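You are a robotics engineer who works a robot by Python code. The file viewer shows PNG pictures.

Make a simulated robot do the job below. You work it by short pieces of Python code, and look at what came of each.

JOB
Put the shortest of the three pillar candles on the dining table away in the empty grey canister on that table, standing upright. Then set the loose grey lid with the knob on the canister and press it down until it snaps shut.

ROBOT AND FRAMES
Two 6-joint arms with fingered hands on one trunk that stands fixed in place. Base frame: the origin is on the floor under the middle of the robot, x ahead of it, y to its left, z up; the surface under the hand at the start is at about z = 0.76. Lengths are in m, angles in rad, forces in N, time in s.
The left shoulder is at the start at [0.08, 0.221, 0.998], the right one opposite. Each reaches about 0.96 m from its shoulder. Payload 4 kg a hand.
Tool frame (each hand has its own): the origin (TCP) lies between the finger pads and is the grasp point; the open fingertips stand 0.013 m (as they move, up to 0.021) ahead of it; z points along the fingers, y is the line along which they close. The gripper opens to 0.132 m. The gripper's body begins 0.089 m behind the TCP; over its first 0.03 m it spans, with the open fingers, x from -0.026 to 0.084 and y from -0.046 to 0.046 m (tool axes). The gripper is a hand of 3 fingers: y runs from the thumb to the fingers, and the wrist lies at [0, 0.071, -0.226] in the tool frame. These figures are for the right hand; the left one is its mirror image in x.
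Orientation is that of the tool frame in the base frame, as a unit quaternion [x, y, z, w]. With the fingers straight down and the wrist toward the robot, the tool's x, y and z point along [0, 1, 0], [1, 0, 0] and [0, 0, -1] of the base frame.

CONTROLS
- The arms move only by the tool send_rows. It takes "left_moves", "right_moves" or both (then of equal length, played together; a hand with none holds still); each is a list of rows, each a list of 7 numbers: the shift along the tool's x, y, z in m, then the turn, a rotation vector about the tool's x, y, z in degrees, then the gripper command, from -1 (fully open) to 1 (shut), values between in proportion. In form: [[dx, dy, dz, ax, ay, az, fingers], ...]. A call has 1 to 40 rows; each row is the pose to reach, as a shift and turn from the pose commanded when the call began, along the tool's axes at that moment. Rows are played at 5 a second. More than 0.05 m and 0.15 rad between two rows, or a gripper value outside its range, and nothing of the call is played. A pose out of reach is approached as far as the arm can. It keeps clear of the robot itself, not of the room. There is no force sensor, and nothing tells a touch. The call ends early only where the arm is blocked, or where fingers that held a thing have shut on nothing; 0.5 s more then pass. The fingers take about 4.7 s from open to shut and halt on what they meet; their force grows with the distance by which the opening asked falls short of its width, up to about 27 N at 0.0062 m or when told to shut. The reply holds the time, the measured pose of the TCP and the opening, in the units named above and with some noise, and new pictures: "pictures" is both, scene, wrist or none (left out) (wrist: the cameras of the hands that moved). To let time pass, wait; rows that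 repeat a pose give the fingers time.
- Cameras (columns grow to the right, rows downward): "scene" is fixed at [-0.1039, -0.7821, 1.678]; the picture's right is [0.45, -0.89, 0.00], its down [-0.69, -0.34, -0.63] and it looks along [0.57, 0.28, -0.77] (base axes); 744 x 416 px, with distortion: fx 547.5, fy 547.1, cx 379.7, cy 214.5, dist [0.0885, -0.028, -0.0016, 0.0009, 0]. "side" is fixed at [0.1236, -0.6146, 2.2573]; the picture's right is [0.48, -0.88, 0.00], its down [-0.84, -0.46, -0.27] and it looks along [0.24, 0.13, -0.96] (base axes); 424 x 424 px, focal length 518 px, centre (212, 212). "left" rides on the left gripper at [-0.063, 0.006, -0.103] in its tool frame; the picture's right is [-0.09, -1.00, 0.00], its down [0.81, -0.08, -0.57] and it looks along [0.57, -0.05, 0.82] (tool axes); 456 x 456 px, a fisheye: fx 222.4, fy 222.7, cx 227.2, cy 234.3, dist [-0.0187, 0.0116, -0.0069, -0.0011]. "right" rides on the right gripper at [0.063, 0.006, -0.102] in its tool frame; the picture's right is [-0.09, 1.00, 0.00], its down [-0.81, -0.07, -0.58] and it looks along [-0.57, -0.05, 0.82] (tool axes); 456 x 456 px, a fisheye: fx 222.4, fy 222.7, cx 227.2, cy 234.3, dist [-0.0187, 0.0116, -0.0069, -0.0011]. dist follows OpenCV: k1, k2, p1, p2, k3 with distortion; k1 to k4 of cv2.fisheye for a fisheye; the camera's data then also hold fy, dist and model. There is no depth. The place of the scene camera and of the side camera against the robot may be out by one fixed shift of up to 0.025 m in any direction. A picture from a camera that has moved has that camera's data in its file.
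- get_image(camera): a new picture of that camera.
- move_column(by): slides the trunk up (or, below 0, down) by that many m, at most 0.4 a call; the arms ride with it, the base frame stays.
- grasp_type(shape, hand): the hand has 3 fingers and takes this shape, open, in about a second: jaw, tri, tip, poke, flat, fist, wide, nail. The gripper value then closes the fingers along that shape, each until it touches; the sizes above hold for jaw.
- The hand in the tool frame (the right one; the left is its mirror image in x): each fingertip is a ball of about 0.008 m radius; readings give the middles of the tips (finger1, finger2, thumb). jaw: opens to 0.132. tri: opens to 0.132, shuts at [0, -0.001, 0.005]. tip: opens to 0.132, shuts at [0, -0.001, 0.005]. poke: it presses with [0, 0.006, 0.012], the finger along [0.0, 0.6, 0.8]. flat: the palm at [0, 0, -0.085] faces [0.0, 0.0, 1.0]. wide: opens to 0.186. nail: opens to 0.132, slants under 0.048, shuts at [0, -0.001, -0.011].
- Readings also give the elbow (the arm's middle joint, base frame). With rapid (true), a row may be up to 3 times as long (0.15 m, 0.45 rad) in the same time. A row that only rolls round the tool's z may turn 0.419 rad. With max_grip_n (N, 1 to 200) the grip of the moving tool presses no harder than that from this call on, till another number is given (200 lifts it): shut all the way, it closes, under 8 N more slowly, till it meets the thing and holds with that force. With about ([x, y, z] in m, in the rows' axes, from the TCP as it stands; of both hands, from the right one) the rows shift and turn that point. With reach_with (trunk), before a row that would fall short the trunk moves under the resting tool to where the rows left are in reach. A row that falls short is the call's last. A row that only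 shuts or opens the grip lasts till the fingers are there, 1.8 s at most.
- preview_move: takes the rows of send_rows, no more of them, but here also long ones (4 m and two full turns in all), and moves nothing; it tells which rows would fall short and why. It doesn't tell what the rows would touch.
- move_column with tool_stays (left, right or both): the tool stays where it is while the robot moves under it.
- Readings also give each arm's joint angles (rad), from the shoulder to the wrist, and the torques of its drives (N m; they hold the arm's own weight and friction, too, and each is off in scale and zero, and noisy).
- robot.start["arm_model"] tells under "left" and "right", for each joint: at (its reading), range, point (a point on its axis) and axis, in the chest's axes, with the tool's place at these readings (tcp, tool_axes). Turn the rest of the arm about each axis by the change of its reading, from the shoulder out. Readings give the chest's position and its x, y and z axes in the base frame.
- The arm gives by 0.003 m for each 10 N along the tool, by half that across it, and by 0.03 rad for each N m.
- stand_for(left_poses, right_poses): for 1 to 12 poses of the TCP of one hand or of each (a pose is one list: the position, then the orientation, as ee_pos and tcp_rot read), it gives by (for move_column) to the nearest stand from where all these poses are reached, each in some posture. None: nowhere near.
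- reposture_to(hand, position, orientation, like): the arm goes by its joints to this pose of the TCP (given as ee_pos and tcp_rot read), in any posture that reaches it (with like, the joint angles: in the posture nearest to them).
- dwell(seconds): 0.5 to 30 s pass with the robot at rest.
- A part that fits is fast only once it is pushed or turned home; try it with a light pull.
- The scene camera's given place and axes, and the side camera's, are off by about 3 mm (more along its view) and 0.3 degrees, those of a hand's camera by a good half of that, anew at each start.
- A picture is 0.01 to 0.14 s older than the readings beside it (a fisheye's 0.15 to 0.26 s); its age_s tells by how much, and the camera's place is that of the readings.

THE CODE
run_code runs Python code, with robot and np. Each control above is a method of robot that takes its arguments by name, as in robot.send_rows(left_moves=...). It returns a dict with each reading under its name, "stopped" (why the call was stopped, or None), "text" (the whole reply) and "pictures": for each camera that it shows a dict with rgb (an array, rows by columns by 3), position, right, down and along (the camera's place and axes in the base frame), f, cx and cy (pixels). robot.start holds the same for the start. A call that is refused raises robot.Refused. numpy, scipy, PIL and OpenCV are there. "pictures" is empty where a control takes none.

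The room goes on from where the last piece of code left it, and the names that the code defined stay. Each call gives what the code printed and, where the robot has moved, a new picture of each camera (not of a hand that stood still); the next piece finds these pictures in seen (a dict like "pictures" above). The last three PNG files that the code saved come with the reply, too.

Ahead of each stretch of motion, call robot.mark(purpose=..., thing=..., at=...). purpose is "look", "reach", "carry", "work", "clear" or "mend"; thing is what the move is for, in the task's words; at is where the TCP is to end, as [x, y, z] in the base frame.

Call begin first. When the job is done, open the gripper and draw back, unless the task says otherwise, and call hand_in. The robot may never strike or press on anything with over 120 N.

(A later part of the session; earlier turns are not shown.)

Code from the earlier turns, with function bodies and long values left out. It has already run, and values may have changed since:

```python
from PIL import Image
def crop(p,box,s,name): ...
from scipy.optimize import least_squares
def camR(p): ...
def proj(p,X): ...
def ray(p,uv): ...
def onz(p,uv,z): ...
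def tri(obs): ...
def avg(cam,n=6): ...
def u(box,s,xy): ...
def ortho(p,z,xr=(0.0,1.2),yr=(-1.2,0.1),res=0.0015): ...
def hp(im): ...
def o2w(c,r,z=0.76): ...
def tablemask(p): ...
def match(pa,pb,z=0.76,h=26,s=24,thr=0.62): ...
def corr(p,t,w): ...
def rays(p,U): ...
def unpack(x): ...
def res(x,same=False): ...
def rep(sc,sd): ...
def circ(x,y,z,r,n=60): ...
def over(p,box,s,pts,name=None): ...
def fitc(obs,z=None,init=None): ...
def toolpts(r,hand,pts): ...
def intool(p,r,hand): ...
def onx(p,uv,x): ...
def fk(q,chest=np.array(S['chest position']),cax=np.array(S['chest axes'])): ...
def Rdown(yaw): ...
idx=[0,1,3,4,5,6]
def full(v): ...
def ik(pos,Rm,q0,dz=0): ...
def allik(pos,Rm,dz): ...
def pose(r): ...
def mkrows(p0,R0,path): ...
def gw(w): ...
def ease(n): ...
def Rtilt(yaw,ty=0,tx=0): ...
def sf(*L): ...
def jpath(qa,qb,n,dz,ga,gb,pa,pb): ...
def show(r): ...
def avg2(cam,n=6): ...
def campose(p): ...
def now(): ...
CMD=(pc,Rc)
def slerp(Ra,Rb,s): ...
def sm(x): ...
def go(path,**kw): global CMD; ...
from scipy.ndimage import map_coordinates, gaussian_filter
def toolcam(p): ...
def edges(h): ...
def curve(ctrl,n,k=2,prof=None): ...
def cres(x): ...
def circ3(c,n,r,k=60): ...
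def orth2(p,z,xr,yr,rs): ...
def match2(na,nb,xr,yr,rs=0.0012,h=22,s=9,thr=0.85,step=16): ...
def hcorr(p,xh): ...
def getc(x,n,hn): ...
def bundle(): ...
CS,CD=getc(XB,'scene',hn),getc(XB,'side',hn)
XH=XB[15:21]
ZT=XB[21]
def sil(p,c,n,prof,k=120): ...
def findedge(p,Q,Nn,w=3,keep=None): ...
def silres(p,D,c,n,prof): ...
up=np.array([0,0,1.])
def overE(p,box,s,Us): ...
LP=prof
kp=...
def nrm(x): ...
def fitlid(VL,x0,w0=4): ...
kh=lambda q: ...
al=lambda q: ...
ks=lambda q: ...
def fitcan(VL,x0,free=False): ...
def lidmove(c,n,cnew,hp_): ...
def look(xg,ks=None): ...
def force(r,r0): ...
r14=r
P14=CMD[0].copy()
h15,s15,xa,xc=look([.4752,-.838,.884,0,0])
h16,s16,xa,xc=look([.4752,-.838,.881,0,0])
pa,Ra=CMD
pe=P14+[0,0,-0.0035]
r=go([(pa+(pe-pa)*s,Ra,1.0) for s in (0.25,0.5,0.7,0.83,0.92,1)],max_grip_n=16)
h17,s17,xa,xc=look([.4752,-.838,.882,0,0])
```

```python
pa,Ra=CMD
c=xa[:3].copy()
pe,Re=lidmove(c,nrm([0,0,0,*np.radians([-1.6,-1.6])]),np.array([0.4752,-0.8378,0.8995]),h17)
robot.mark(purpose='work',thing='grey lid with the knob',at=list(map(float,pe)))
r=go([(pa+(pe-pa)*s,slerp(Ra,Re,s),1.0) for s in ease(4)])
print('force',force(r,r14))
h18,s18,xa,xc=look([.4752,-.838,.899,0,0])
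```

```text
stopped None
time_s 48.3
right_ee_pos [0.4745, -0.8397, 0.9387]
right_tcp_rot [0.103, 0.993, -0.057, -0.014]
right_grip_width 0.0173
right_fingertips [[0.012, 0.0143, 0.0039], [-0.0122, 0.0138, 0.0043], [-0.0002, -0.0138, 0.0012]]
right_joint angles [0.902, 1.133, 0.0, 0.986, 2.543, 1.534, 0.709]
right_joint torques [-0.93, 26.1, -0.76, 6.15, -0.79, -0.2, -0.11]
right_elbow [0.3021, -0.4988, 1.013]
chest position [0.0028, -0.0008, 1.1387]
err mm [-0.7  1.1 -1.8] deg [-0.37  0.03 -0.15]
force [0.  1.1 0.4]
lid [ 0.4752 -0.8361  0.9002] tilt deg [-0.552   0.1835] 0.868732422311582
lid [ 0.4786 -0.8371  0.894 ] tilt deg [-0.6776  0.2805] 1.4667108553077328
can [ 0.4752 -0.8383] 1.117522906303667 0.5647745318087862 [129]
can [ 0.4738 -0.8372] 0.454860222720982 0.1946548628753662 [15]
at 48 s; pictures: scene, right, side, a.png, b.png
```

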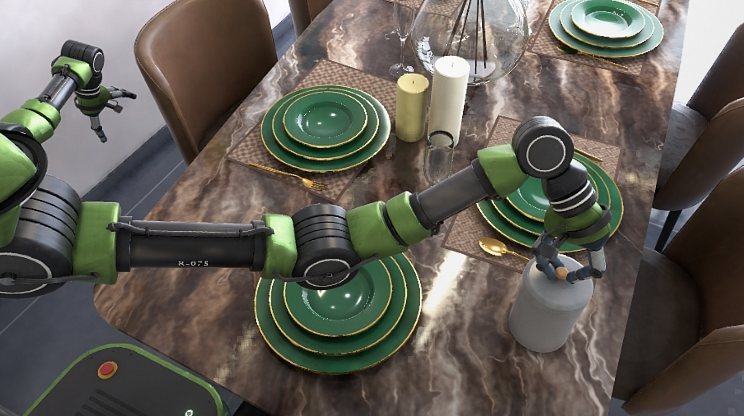

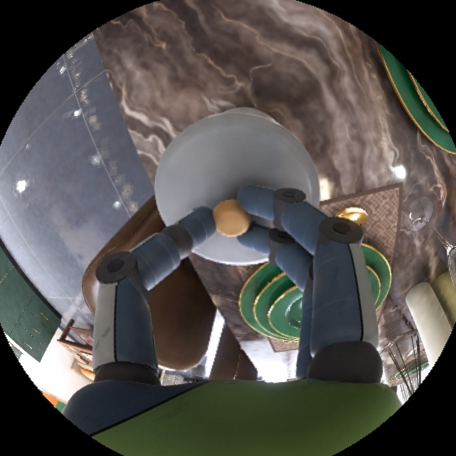

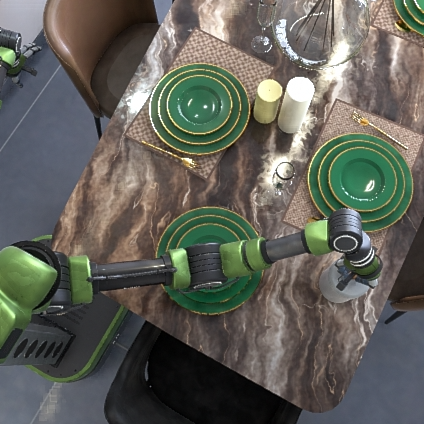

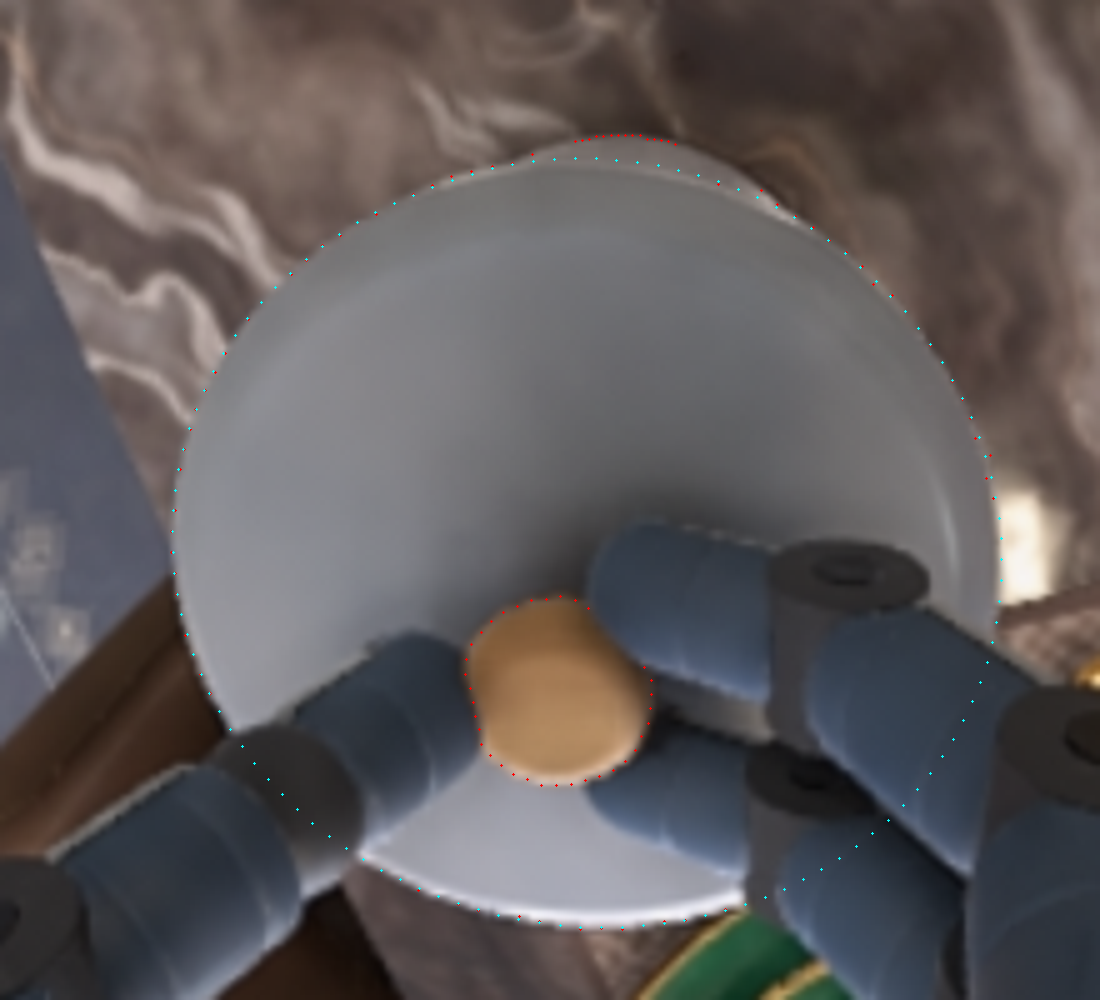

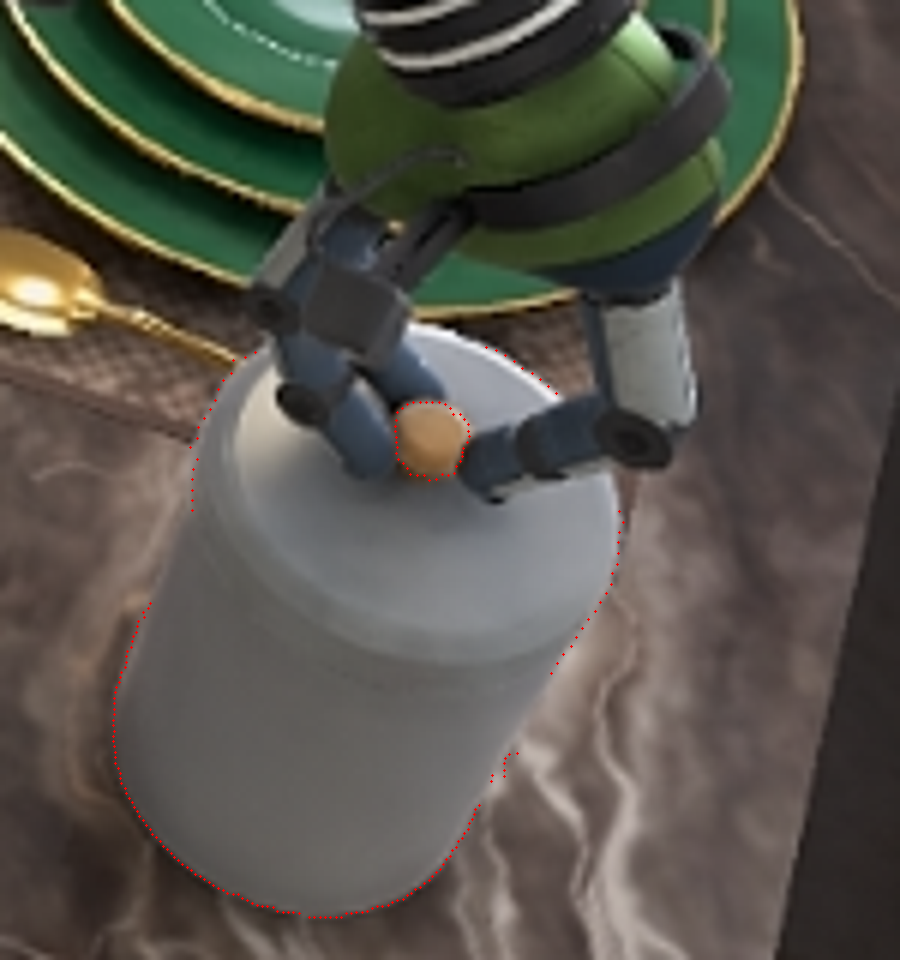

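```python
pa,Ra=CMD
pseat=pa+[-0.0004,-0.0011,-0.018]
robot.mark(purpose='work',thing='grey lid with the knob',at=list(map(float,pseat)))
r=go([(pa+(pseat-pa)*[1,1,s],Ra,1.0) for s in (0.05,0.2,0.45,0.75,1.1)])
print('force',force(r,r14))
h19,s19,xa,xc=look([.4752,-.838,.882,0,0])
if xa[2]<0.884 and np.abs(np.degrees(xa[3:])).max()<1.5:
    r=go([(pseat+[0,0,-d],Ra,1.0) for d in (0.007,0.012,0.017,0.022,0.026,0.030,0.033)],max_grip_n=25)
    print('force',force(r,r14)); print(r['text'][-200:])
    h20,s20,xa,xc=look([.4752,-.838,.881,0,0])
```

```text
stopped None
time_s 49.6
right_ee_pos [0.4757, -0.8413, 0.9226]
right_tcp_rot [0.103, 0.993, -0.058, -0.012]
right_grip_width 0.0164
right_fingertips [[0.012, 0.0143, 0.0039], [-0.0122, 0.0138, 0.0043], [-0.0002, -0.0138, 0.0012]]
right_joint angles [0.904, 1.108, 0.0, 0.981, 2.543, 1.508, 0.724]
right_joint torques [0.44, 22.16, -0.74, 5.04, -0.87, -0.01, -0.19]
right_elbow [0.3015, -0.5006, 1.0035]
chest position [0.0032, -0.0014, 1.1372]
err mm [-1.5 -0.3  0. ] deg [-0.25  0.02 -0.09]
force [-1.5 -0.1 -4.4]
lid [ 0.4747 -0.8384  0.882 ] tilt deg [-1.228  -0.6066] 0.8409413962052678
lid [ 0.4772 -0.8381  0.8794] tilt deg [-0.656   0.6922] 1.3828404638290226
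can [ 0.4752 -0.8383] 1.0495156006862703 0.5957305884358074 [129]
Traceback (most recent call last):
  File "code34", line 17, in look
    ch,Och=fitcan([(hc,lambda q:q[1]<108)],cs)
           ~~~~~~^^^^^^^^^^^^^^^^^^^^^^^^^^^^^
  File "code33", line 37, in fitcan
    f=least_squares(lambda x:np.concatenate([silres(p,d,np.array([x[0],x[1],ZT]),up,cp) for (p,e),d in zip(O,Ds)])/.0003,x,loss='cauchy',x_scale=.001); x=f.x
  File "code33", line 37, in <lambda>
    f=least_squares(lambda x:np.concatenate([silres(p,d,np.array([x[0],x[1],ZT]),up,cp) for (p,e),d in zip(O,Ds)])/.0003,x,loss='cauchy',x_scale=.001); x=f.x
                                             ~~~~~~^^^^^^^^^^^^^^^^^^^^^^^^^^^^^^^^^^^^
  File "code32", line 22, in silres
    t=((c-o)@n+hs[None,:])/(D@n)[:,None]; X=o+D[:,None,:]*t[...,None]-(c+hs[:,None]*n)[None]
                            ~^~
ValueError: matmul: Input operand 1 has a mismatch in its core dimension 0, with gufunc signature (n?,k),(k,m?)->(n?,m?) (size 3 is different from 0)
at 50 s; pictures: scene, right, side
```

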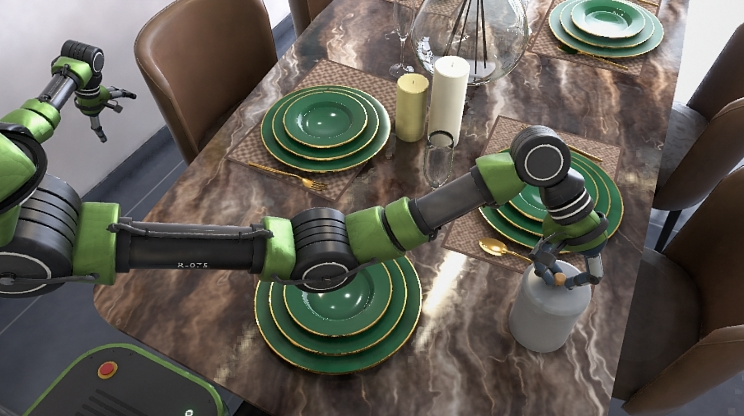

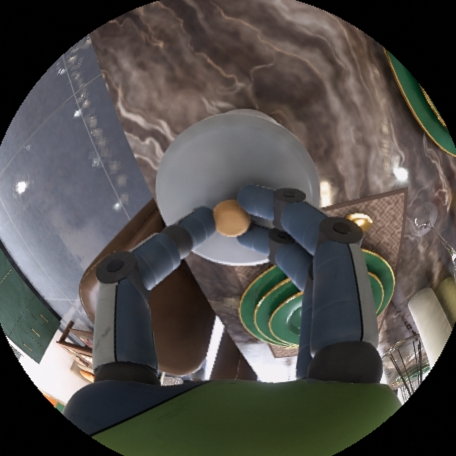

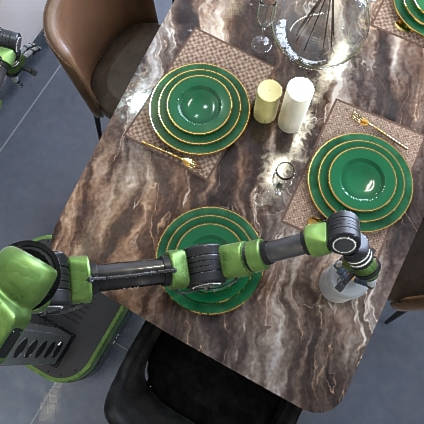

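```python
def look(xg):
    h,_=avg2('right',6); s=corr(avg('scene',6),*CS); hc=hcorr(h,XH)
    kq=proj(s,np.array(xg[:3])+[0,0,0.038])[0]
    ks=lambda q:not(kq[0]-29<q[0]<kq[0]+7 and q[1]<kq[1]-6) and not(q[0]>kq[0]+20 and kq[1]-7<q[1]<kq[1]+12)
    xa,Oa=fitlid([(hc,kh,al,.0002)],xg); xc,Oc=fitlid([(s,ks,al,.0003)],xa,w0=2.5)
    cs,Ocs=fitcan([(s,lambda q:q[1]>300 and (q[0]<522 or q[1]>324))],[.4754,-.8378])
    Image.fromarray(overE(hc,(120,80,340,280),5,[np.vstack([Oa[0][4],Oa[1][4]])])).save('a.png')
    Image.fromarray(overE(s,(490,200,640,360),6,[np.vstack([Oc[0][4],Oc[1][4],Ocs[0][1]])])).save('b.png')
    return h,s,xa,xc
robot.mark(purpose='work',thing='grey lid with the knob',at=list(map(float,pseat)))
r=go([(pseat+[0,0,-d],Ra,1.0) for d in (0.007,0.012,0.017,0.022,0.026,0.029,0.032)],max_grip_n=25)
print('force',force(r,r14)); print(r['text'][-200:])
h20,s20,xa,xc=look([.4752,-.838,.881,0,0])
```

```text
stopped None
time_s 51.2
right_ee_pos [0.4756, -0.8387, 0.9182]
right_tcp_rot [0.102, 0.992, -0.068, -0.008]
right_grip_width 0.0207
right_fingertips [[0.0119, 0.0123, 0.0005], [-0.0125, 0.0105, 0.0006], [0.0003, -0.0147, 0.0016]]
right_joint angles [0.902, 1.094, 0.0, 0.977, 2.538, 1.48, 0.744]
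right_joint torques [0.65, -2.87, -0.73, -4.59, 2.0, 2.01, -0.24]
right_elbow [0.2963, -0.4992, 0.9992]
chest position [0.0014, 0.0036, 1.1369]
err mm [-0.6  1.9 26. ] deg [ 0.66 -0.66 -0.03]
force [ -1.5  -0.1 -36.7]
bout the tool's z of: [0.698, -0.524]
trunk travel left (down, up): [-0.39, 0.45]
chest position: [0.0014, 0.0036, 1.1369]
chest axes: [[1.0, 0.0, -0.0007], [0.0, 1.0, -0.0041], [0.0007, 0.0041, 1.0]]
lid [ 0.4749 -0.838   0.8812] tilt deg [-0.2509  0.5798] 0.8372813462792505
lid [ 0.4765 -0.8378  0.8799] tilt deg [-0.2313  0.655 ] 1.1517498737048082
can [ 0.4751 -0.8384] 0.9524646865949685 0.4833317259322669 [130]
at 51 s; pictures: scene, right, side, a.png, b.png
```

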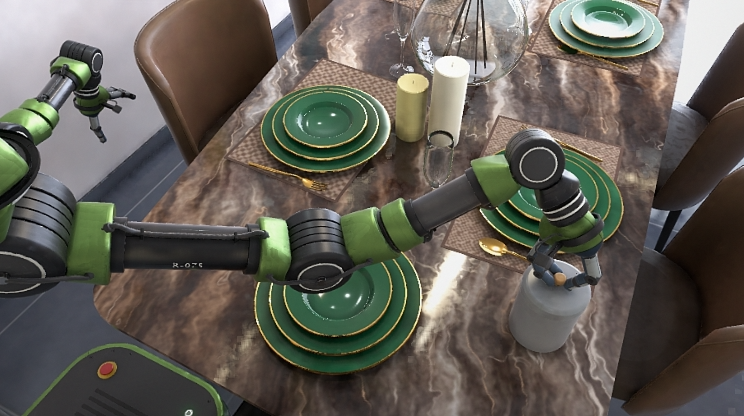

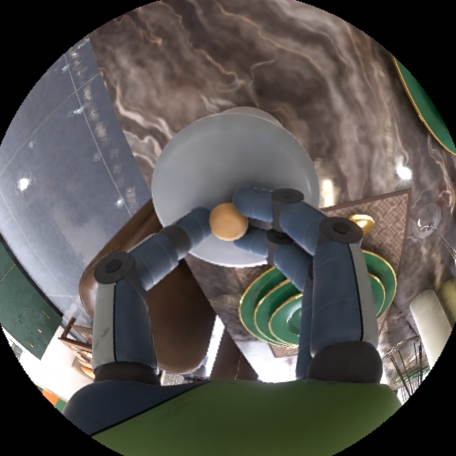

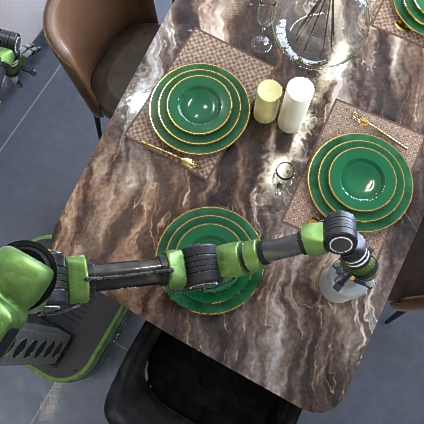

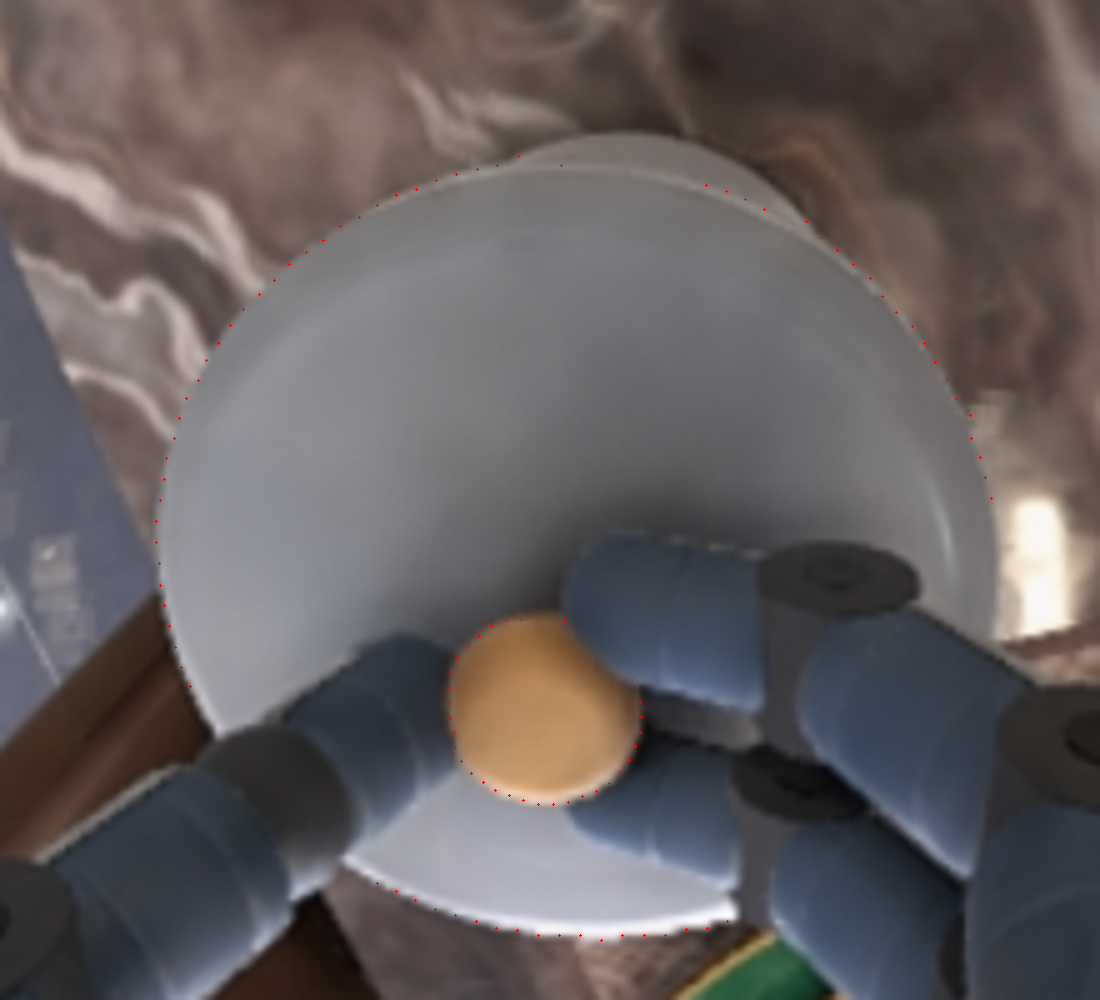

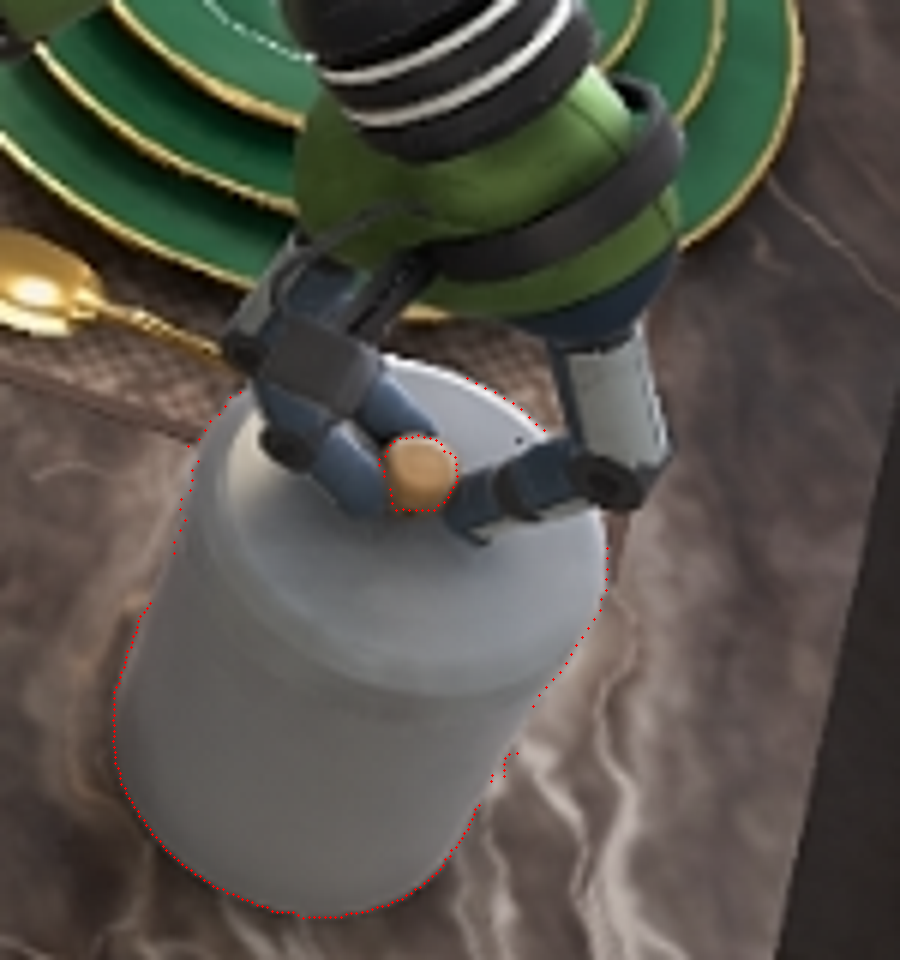

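```python
robot.mark(purpose='work',thing='grey lid with the knob',at=list(map(float,pseat)))
r=go([(pseat+[0,0,-d],Ra,1.0) for d in (0.035,0.038,0.040)])
print('force',force(r,r14))
if not r['stopped']:
    r=go([(pseat+[0,0,-d],Ra,1.0) for d in (0.032,0.023,0.015,0.008,0.003,0.0,-0.002)])
    print('force',force(r,r14))
h21,s21,xa,xc=look([.4752,-.838,.881,0,0])
```

```text
stopped None
time_s 52.0
right_ee_pos [0.4757, -0.8385, 0.9179]
right_tcp_rot [0.103, 0.992, -0.07, -0.006]
right_grip_width 0.0211
right_fingertips [[0.0112, 0.0112, 0.0013], [-0.0116, 0.0089, 0.0013], [0.0003, -0.0147, 0.0016]]
right_joint angles [0.901, 1.093, 0.0, 0.969, 2.532, 1.468, 0.75]
right_joint torques [1.1, -10.19, -0.73, -7.64, 3.06, 2.08, 0.02]
right_elbow [0.2991, -0.4941, 0.9974]
chest position [-0.0005, 0.0073, 1.137]
err mm [ 0.5  2.9 33.3] deg [ 1.12 -0.85 -0.12]
force [ -0.1  -3.1 -47. ]
stopped None
time_s 53.9
right_ee_pos [0.4752, -0.8417, 0.9232]
right_tcp_rot [0.103, 0.993, -0.057, -0.014]
right_grip_width 0.0174
right_fingertips [[0.0118, 0.0127, 0.0028], [-0.0125, 0.0112, 0.0027], [-0.0004, -0.015, 0.0019]]
right_joint angles [0.904, 1.114, 0.0, 0.976, 2.541, 1.511, 0.723]
right_joint torques [-0.89, 25.35, -0.65, 6.37, -0.83, -0.21, -0.13]
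right_elbow [0.2969, -0.4977, 1.002]
chest position [0.0047, -0.0006, 1.1368]
err mm [-0.6 -1.2 -1.7] deg [-0.41  0.2  -0.1 ]
force [-0.1  1.1 -0.2]
lid [ 0.475  -0.8393  0.886 ] tilt deg [-0.7768 -0.9322] 0.5726304076554208
lid [ 0.4771 -0.8384  0.882 ] tilt deg [-0.6013 -1.237 ] 0.9222654618983491
can [ 0.4748 -0.8385] 1.0888513190773312 0.3615548442840085 [131]
at 54 s; pictures: scene, right, side, a.png, b.png
```

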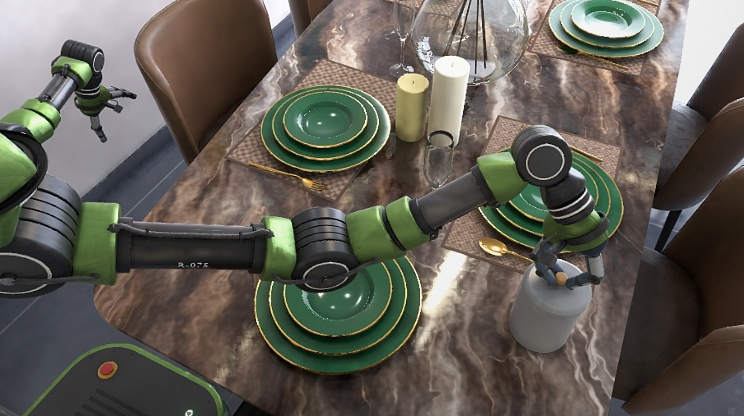

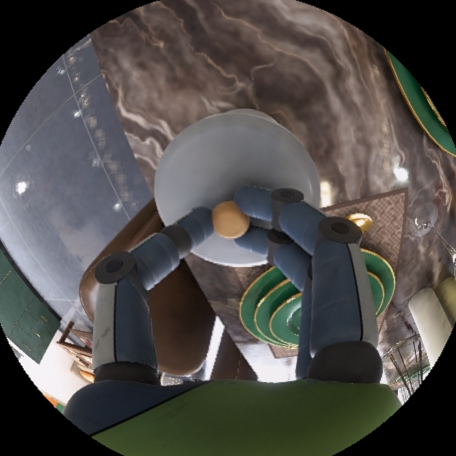

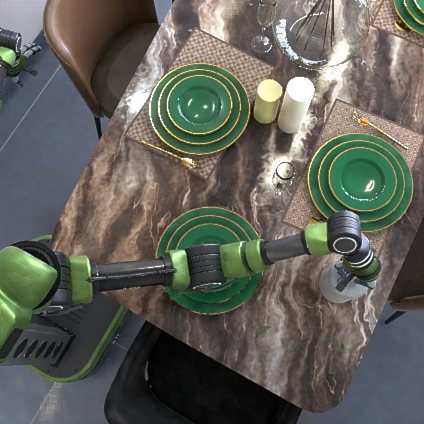

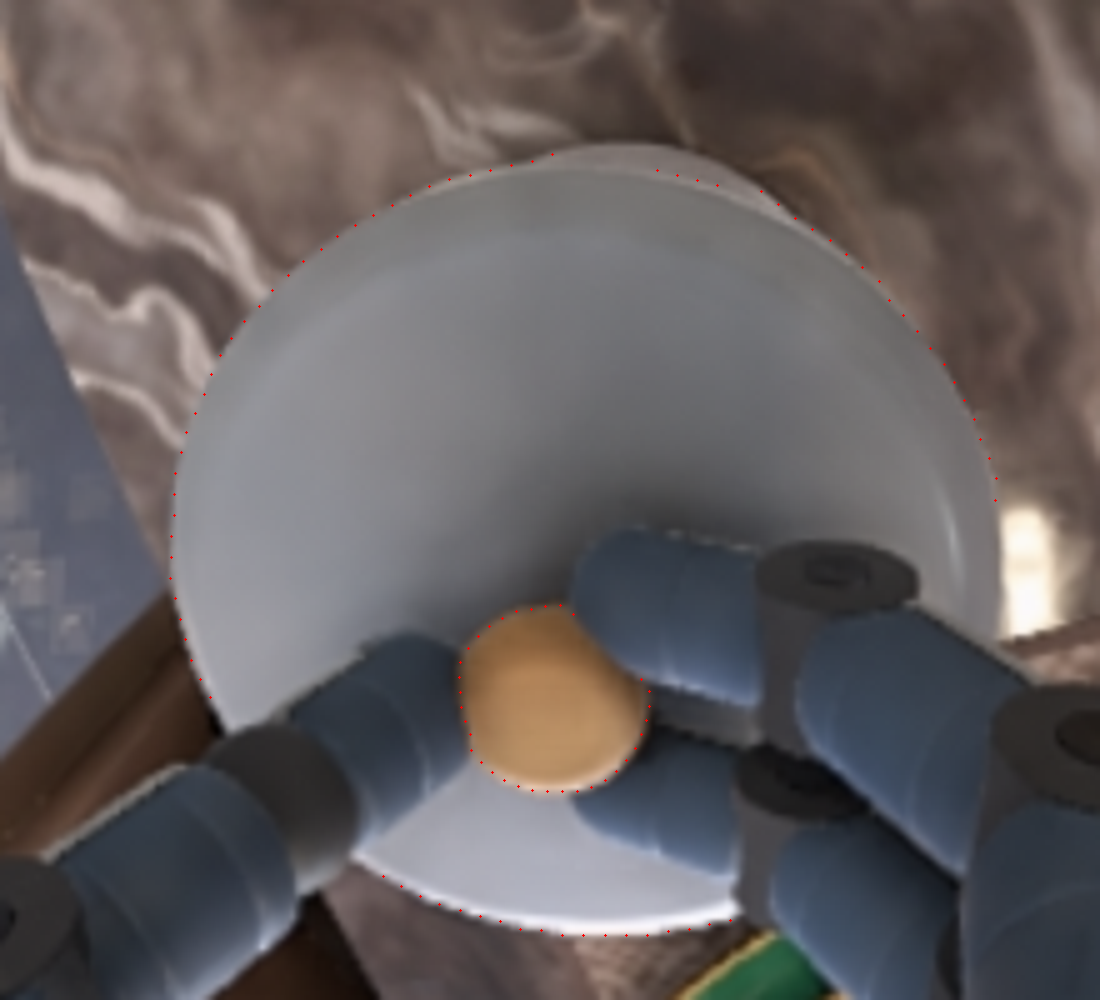

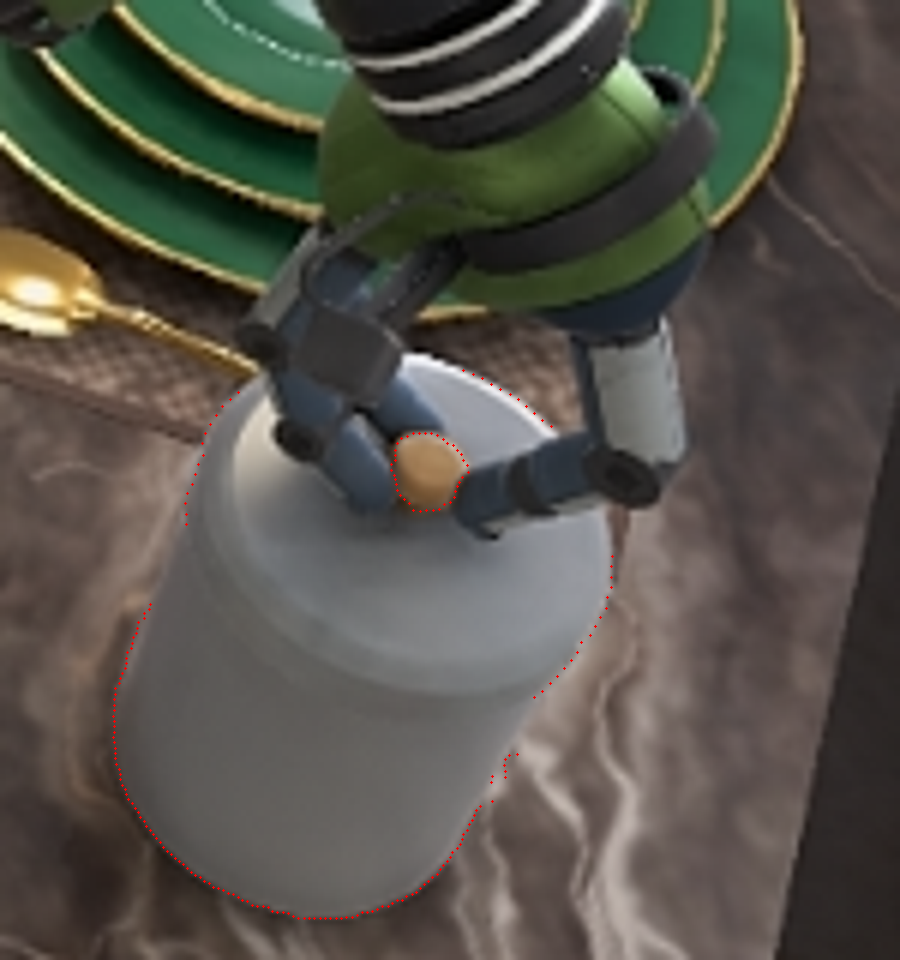

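```python
pa,Ra=CMD
c=xa[:3].copy()
pe,Re=lidmove(c,nrm([0,0,0,*np.radians([-0.5,-1.2])]),np.array([0.4748,-0.8388,0.92]),h21)
robot.mark(purpose='work',thing='grey lid with the knob',at=list(map(float,pe)))
r=go([(pa+(pe-pa)*s,slerp(Ra,Re,s),1.0) for s in (0.1,0.25,0.5,0.8,1)],max_grip_n=20)
print('force',force(r,r14))
h22,s22,xa,xc=look([.4748,-.8385,.92,0,0])
```

```text
stopped None
time_s 55.4
right_ee_pos [0.4739, -0.8407, 0.9571]
right_tcp_rot [0.108, 0.992, -0.07, -0.016]
right_grip_width 0.0161
right_fingertips [[0.0119, 0.0119, 0.0029], [-0.0125, 0.0112, 0.0027], [0.0, -0.0154, 0.0031]]
right_joint angles [0.895, 1.15, 0.0, 0.995, 2.517, 1.545, 0.703]
right_joint torques [-0.89, 25.95, -0.89, 6.13, -0.83, -0.25, -0.09]
right_elbow [0.3035, -0.4992, 1.0171]
chest position [0.0047, -0.0005, 1.1369]
err mm [-0.5 -0.8 -3.4] deg [-0.22  0.06  0.45]
force [0.1 0.8 0.2]
lid [ 0.4752 -0.8383  0.918 ] tilt deg [-0.7596 -1.1353] 0.6308234647786799
lid [ 0.4752 -0.8377  0.9176] tilt deg [-0.6021 -1.4883] 0.9861691360835146
can [ 0.4749 -0.8386] 1.0429328988537565 0.4351091103252496 [130]
at 55 s; pictures: scene, right, side, a.png, b.png
```

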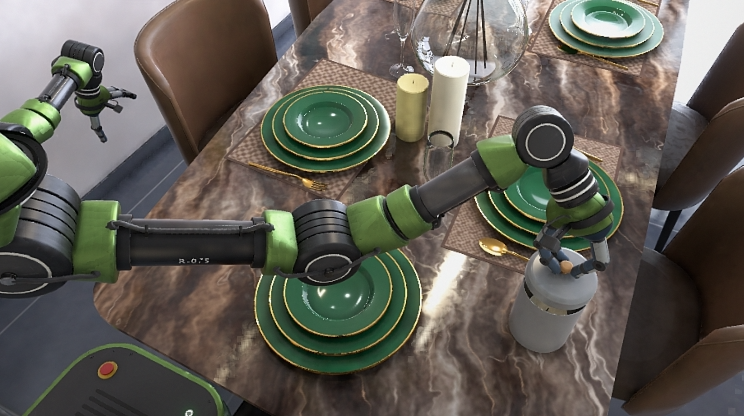

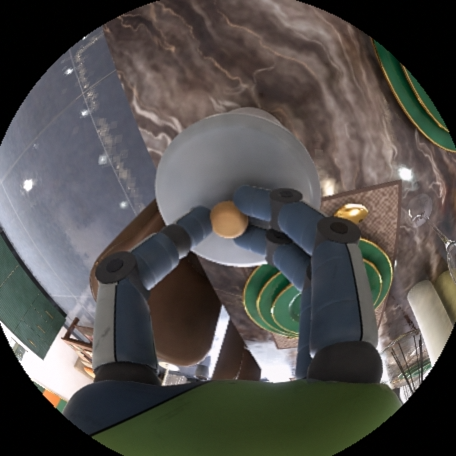

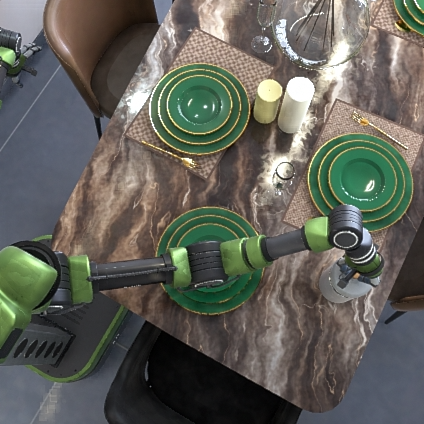

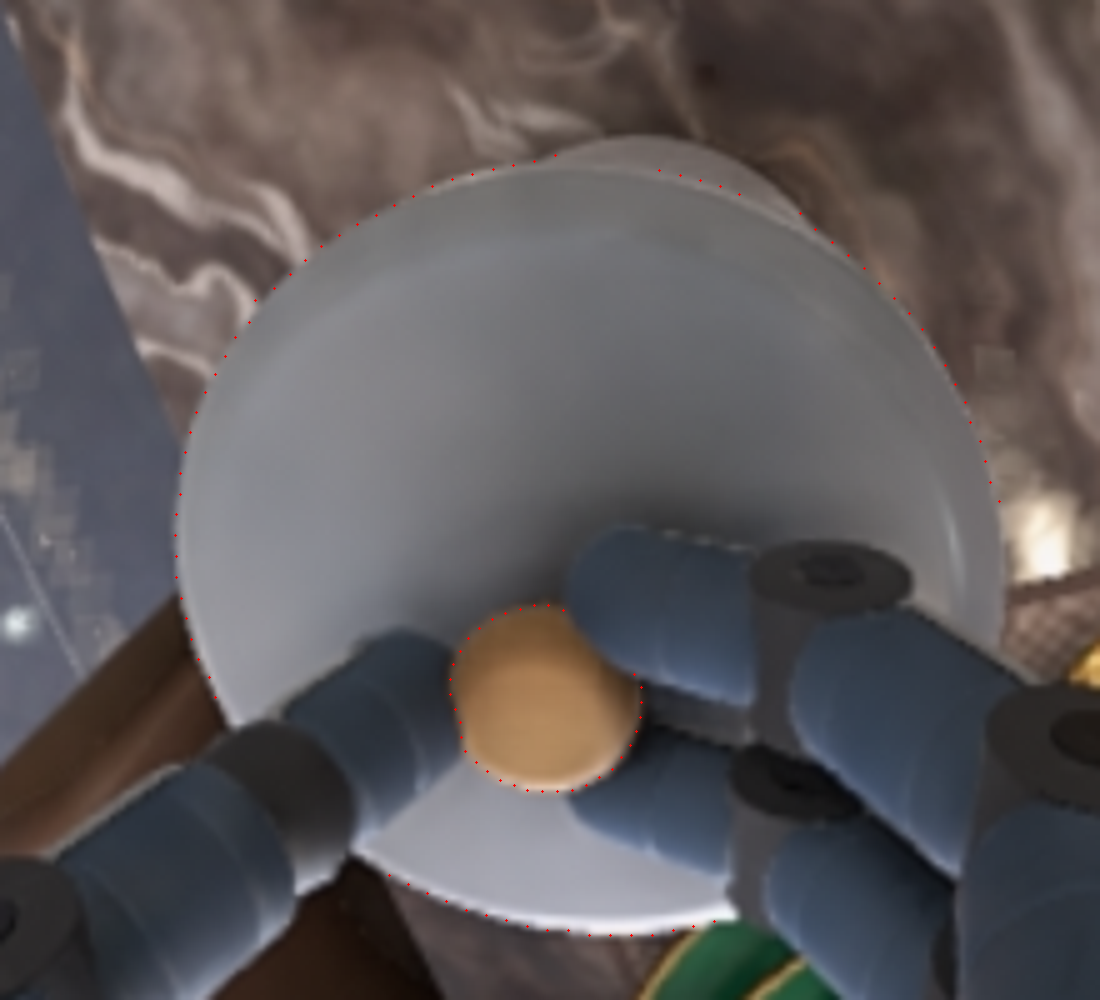

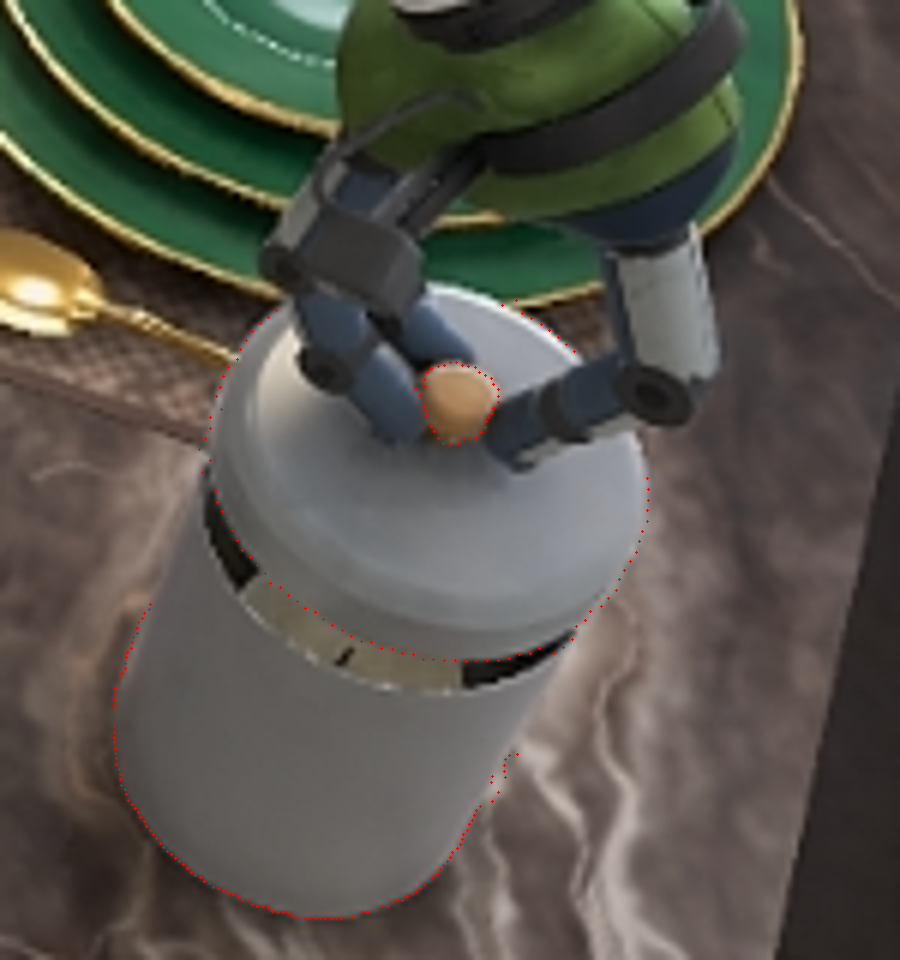

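```python
r22=r
pa,Ra=CMD
pseat,Re=lidmove(xa[:3],nrm([0,0,0,*np.radians([-0.4,-1.3])]),np.array([xa[0]-0.0003,xa[1]-0.0006,0.8812]),h22)
robot.mark(purpose='work',thing='grey lid with the knob',at=list(map(float,pseat)))
r=go([(pa+(pseat-pa)*[min(1,3*s),min(1,3*s),s],slerp(Ra,Re,min(1,3*s)),1.0) for s in (0.15,0.35,0.52,0.65,0.78,0.9,1.02)])
print('force',force(r,r22))
h23,s23,xa,xc=look([.4749,-.8386,.882,0,0])
if xa[2]<0.8845 and np.abs(np.degrees(xa[3:])).max()<2:
    r=go([(pseat+[0,0,-d],Re,1.0) for d in (0.007,0.013,0.019,0.025,0.029,0.033)])
    print('force',force(r,r22))
    h24,s24,xa,xc=look([.4749,-.8386,.881,0,0])
    if not r['stopped']:
        r=go([(pseat+[0,0,-d],Re,1.0) for d in (0.026,0.018,0.012,0.008,0.006)])
        print('force',force(r,r22))
        h25,s25,xa,xc=look([.4749,-.8386,.881,0,0])
```

```text
stopped None
time_s 57.1
right_ee_pos [0.4752, -0.8397, 0.9221]
right_tcp_rot [0.103, 0.991, -0.083, -0.017]
right_grip_width 0.0163
right_fingertips [[0.0119, 0.0119, 0.0029], [-0.0123, 0.0096, 0.0033], [0.0, -0.0154, 0.0031]]
right_joint angles [0.888, 1.079, 0.0, 1.026, 2.498, 1.494, 0.724]
right_joint torques [0.09, 24.06, -0.53, 5.36, -0.61, -0.26, -0.05]
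right_elbow [0.2983, -0.4904, 0.9921]
chest position [0.0046, -0.0008, 1.1376]
err mm [-0.7  0.8 -1.6] deg [-0.13  0.08 -0.09]
force [-0.4 -1.6 -2.8]
lid [ 0.4746 -0.8374  0.8823] tilt deg [-0.276   0.2696] 0.5979909018922167
lid [ 0.4783 -0.8388  0.878 ] tilt deg [-0.1387  0.9906] 1.2115946401418156
can [ 0.4748 -0.8386] 1.0558430078903143 0.4923513657997467 [126]
stopped None
time_s 58.6
right_ee_pos [0.4764, -0.8378, 0.9174]
right_tcp_rot [0.103, 0.99, -0.094, -0.012]
right_grip_width 0.0192
right_fingertips [[0.0117, 0.0103, 0.0002], [-0.0115, 0.0083, 0.0016], [0.0003, -0.0168, 0.0029]]
right_joint angles [0.885, 1.059, 0.0, 1.026, 2.491, 1.464, 0.745]
right_joint torques [0.6, -3.94, -0.48, -5.53, 2.65, 2.1, -0.07]
right_elbow [0.2967, -0.4874, 0.9869]
chest position [0.0006, 0.0051, 1.1372]
err mm [-0.1  2.7 27. ] deg [ 1.05 -0.94 -0.1 ]
force [ -0.9  -1.8 -38.9]
lid [ 0.4749 -0.838   0.8816] tilt deg [-0.3667  0.6814] 0.6969099146969266
lid [ 0.477  -0.8382  0.8789] tilt deg [0.0011 0.9552] 1.3922502793689477
can [ 0.4748 -0.8386] 0.9989229251382755 0.44025039333026045 [127]
stopped None
time_s 60.0
right_ee_pos [0.4747, -0.8392, 0.9198]
right_tcp_rot [0.102, 0.991, -0.083, -0.016]
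right_grip_width 0.0179
right_fingertips [[0.0124, 0.0112, 0.0019], [-0.0125, 0.0091, 0.0025], [-0.0003, -0.016, 0.003]]
right_joint angles [0.888, 1.072, 0.0, 1.03, 2.499, 1.491, 0.728]
right_joint torques [1.15, 20.31, -0.97, 4.63, -0.57, 0.08, -0.22]
right_elbow [0.3024, -0.4886, 0.9913]
chest position [0.004, -0.0007, 1.1369]
err mm [-0.1  0.1  1.6] deg [-0.03 -0.17 -0.06]
force [-2.2 -1.5 -6.9]
lid [ 0.475  -0.839   0.8815] tilt deg [-0.2209  0.4533] 0.7233625868771805
lid [ 0.4786 -0.8385  0.8768] tilt deg [-0.1089  0.9176] 1.1910840449811095
can [ 0.4748 -0.8386] 1.0596091329378998 0.4955987898347623 [123]
at 60 s; pictures: scene, right, side, a.png, b.png
```

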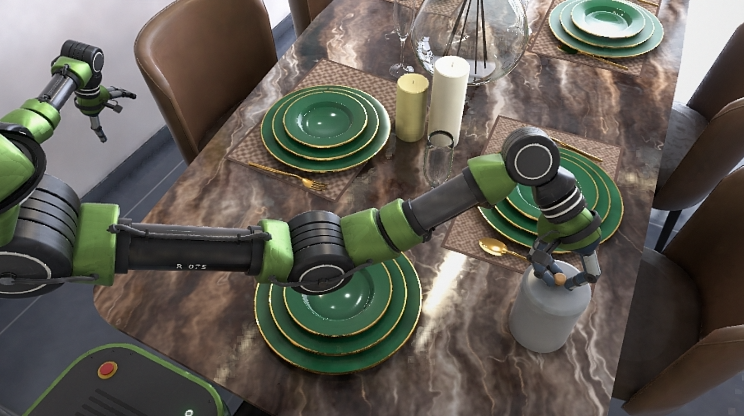

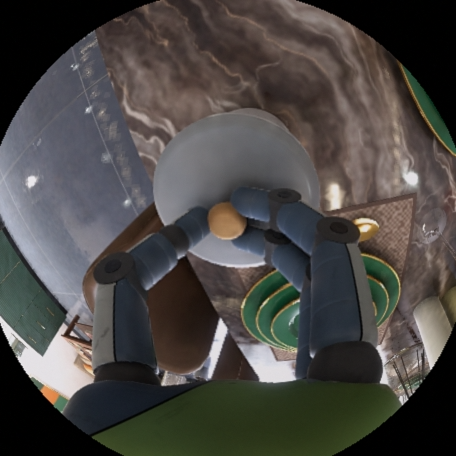

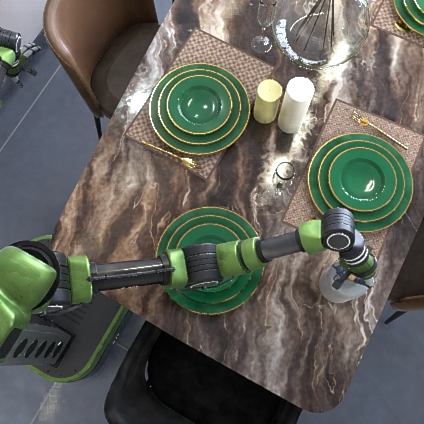

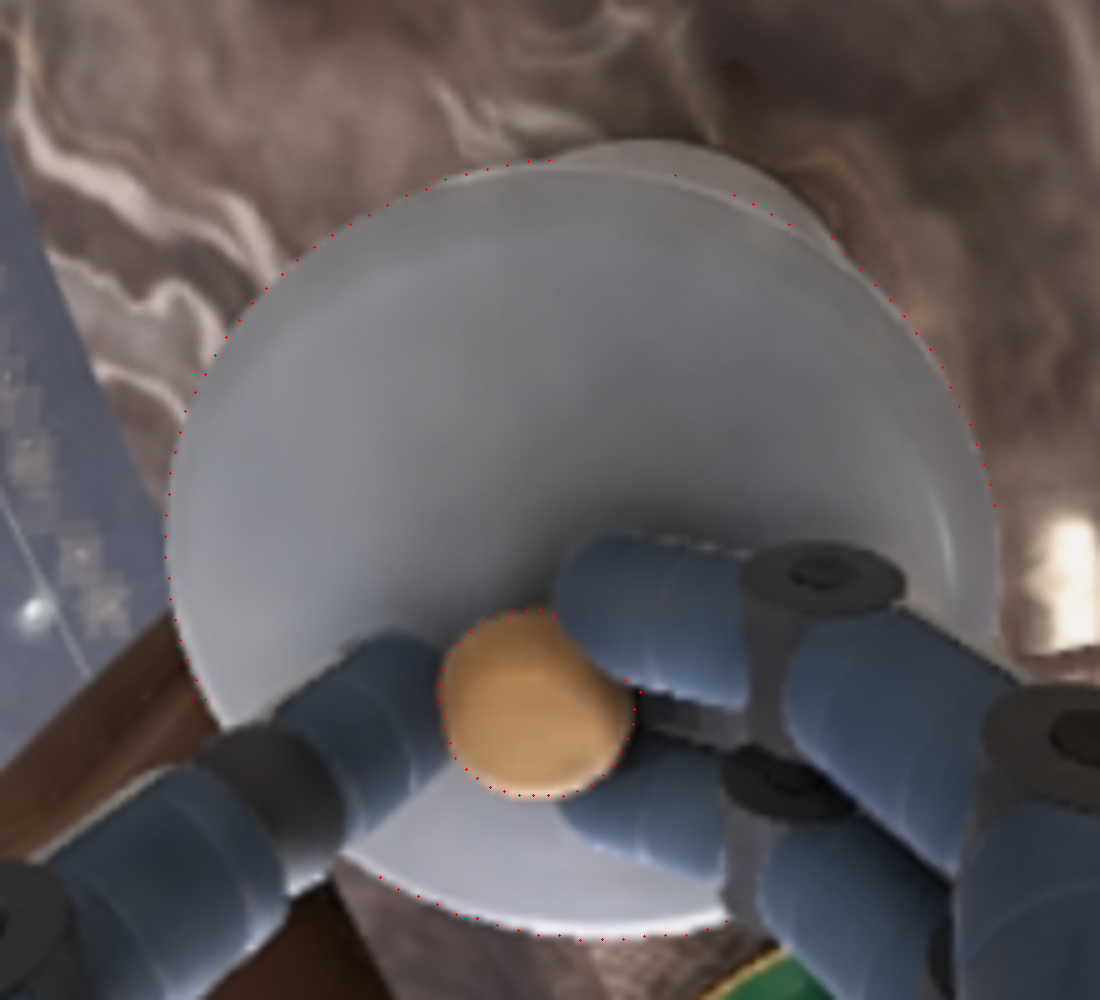

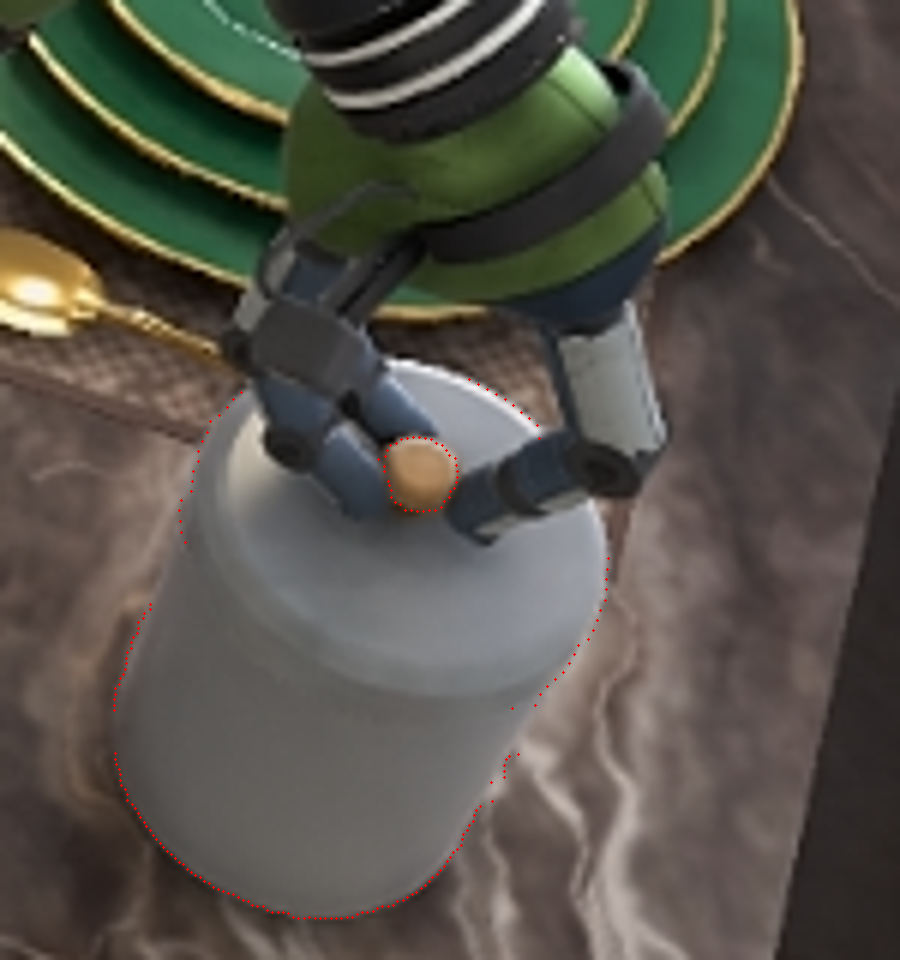

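```python
from scipy.ndimage import gaussian_filter
def edgeshift(a,b,Q,Nn,w=2.0):
    A=np.asarray(a['rgb'],float); B=np.asarray(b['rgb'],float); ts=np.arange(-w,w+.01,0.25); out=[]
    for q,nn in zip(Q,Nn):
        def pr(I,d): 
            v=np.stack([map_coordinates(I[...,c],(q+(ts+d)[:,None]*nn).T[::-1],order=1) for c in range(3)],1); return v-v.mean(0)
        va=pr(A,0); ds=np.arange(-1.5,1.51,0.05)
        cc=[(va*vb).sum()/np.sqrt((va*va).sum()*(vb*vb).sum()+1e-9) for vb in (pr(B,d) for d in ds)]
        i=int(np.argmax(cc))
        if cc[i]>0.97 and va.std()>7: out.append((*nn,ds[i]))
    out=np.array(out); f=least_squares(lambda x:(out[:,:2]@x-out[:,2])/0.1,[0,0],loss='cauchy'); return f.x.round(2),len(out)
cl=np.array([.4755,-.8382,.881])
Ql,Nl=sil(s25,cl,up,LP,120); m=(Ql[:,0]>565)|(Ql[:,0]<530); Ql,Nl=Ql[m],Nl[m]
Qk,Nk=sil(s25,cl,up,kp,40)
Qc,Nc=sil(s25,np.array([.4748,-.8386,ZT]),up,[(0,.0525),(.1345,.0525)],150); m=Qc[:,1]>322; Qc,Nc=Qc[m],Nc[m]
def cmp(a,b): return 'lid',edgeshift(a,b,Ql,Nl),'knob',edgeshift(a,b,Qk,Nk),'can',edgeshift(a,b,Qc,Nc)
print('px per mm x,y,z',[(proj(s25,cl+0.001*e)-proj(s25,cl))[0].round(2) for e in np.eye(3)])
for n,a,b in (('23-24',s23,s24),('24-25',s24,s25),('15-16',s15,s16),('16-17',s16,s17),('20-21',s20,s21)): print(n,cmp(a,b))
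```

```text
px per mm x,y,z [array([ 0.15, -0.46]), array([-0.6 , -0.23]), array([ 0.15, -0.32])]
23-24 ('lid', (array([-0.19,  0.16]), 48), 'knob', (array([-0.05,  0.14]), 24), 'can', (array([0.01, 0.  ]), 51))
24-25 ('lid', (array([0.01, 0.01]), 51), 'knob', (array([-0., -0.]), 34), 'can', (array([0.01, 0.01]), 51))
15-16 ('lid', (array([-0.  ,  0.03]), 51), 'knob', (array([-0.01,  0.01]), 40), 'can', (array([-0.  ,  0.02]), 50))
16-17 ('lid', (array([ 1.08, -0.82]), 34), 'knob', (array([ 1.35, -0.81]), 23), 'can', (array([0.16, 0.09]), 50))
20-21 ('lid', (array([ 0.73, -0.82]), 45), 'knob', (array([ 1.44, -0.38]), 25), 'can', (array([0.  , 0.13]), 48))
at 60 s; pictures: none, as the robot has not moved
```

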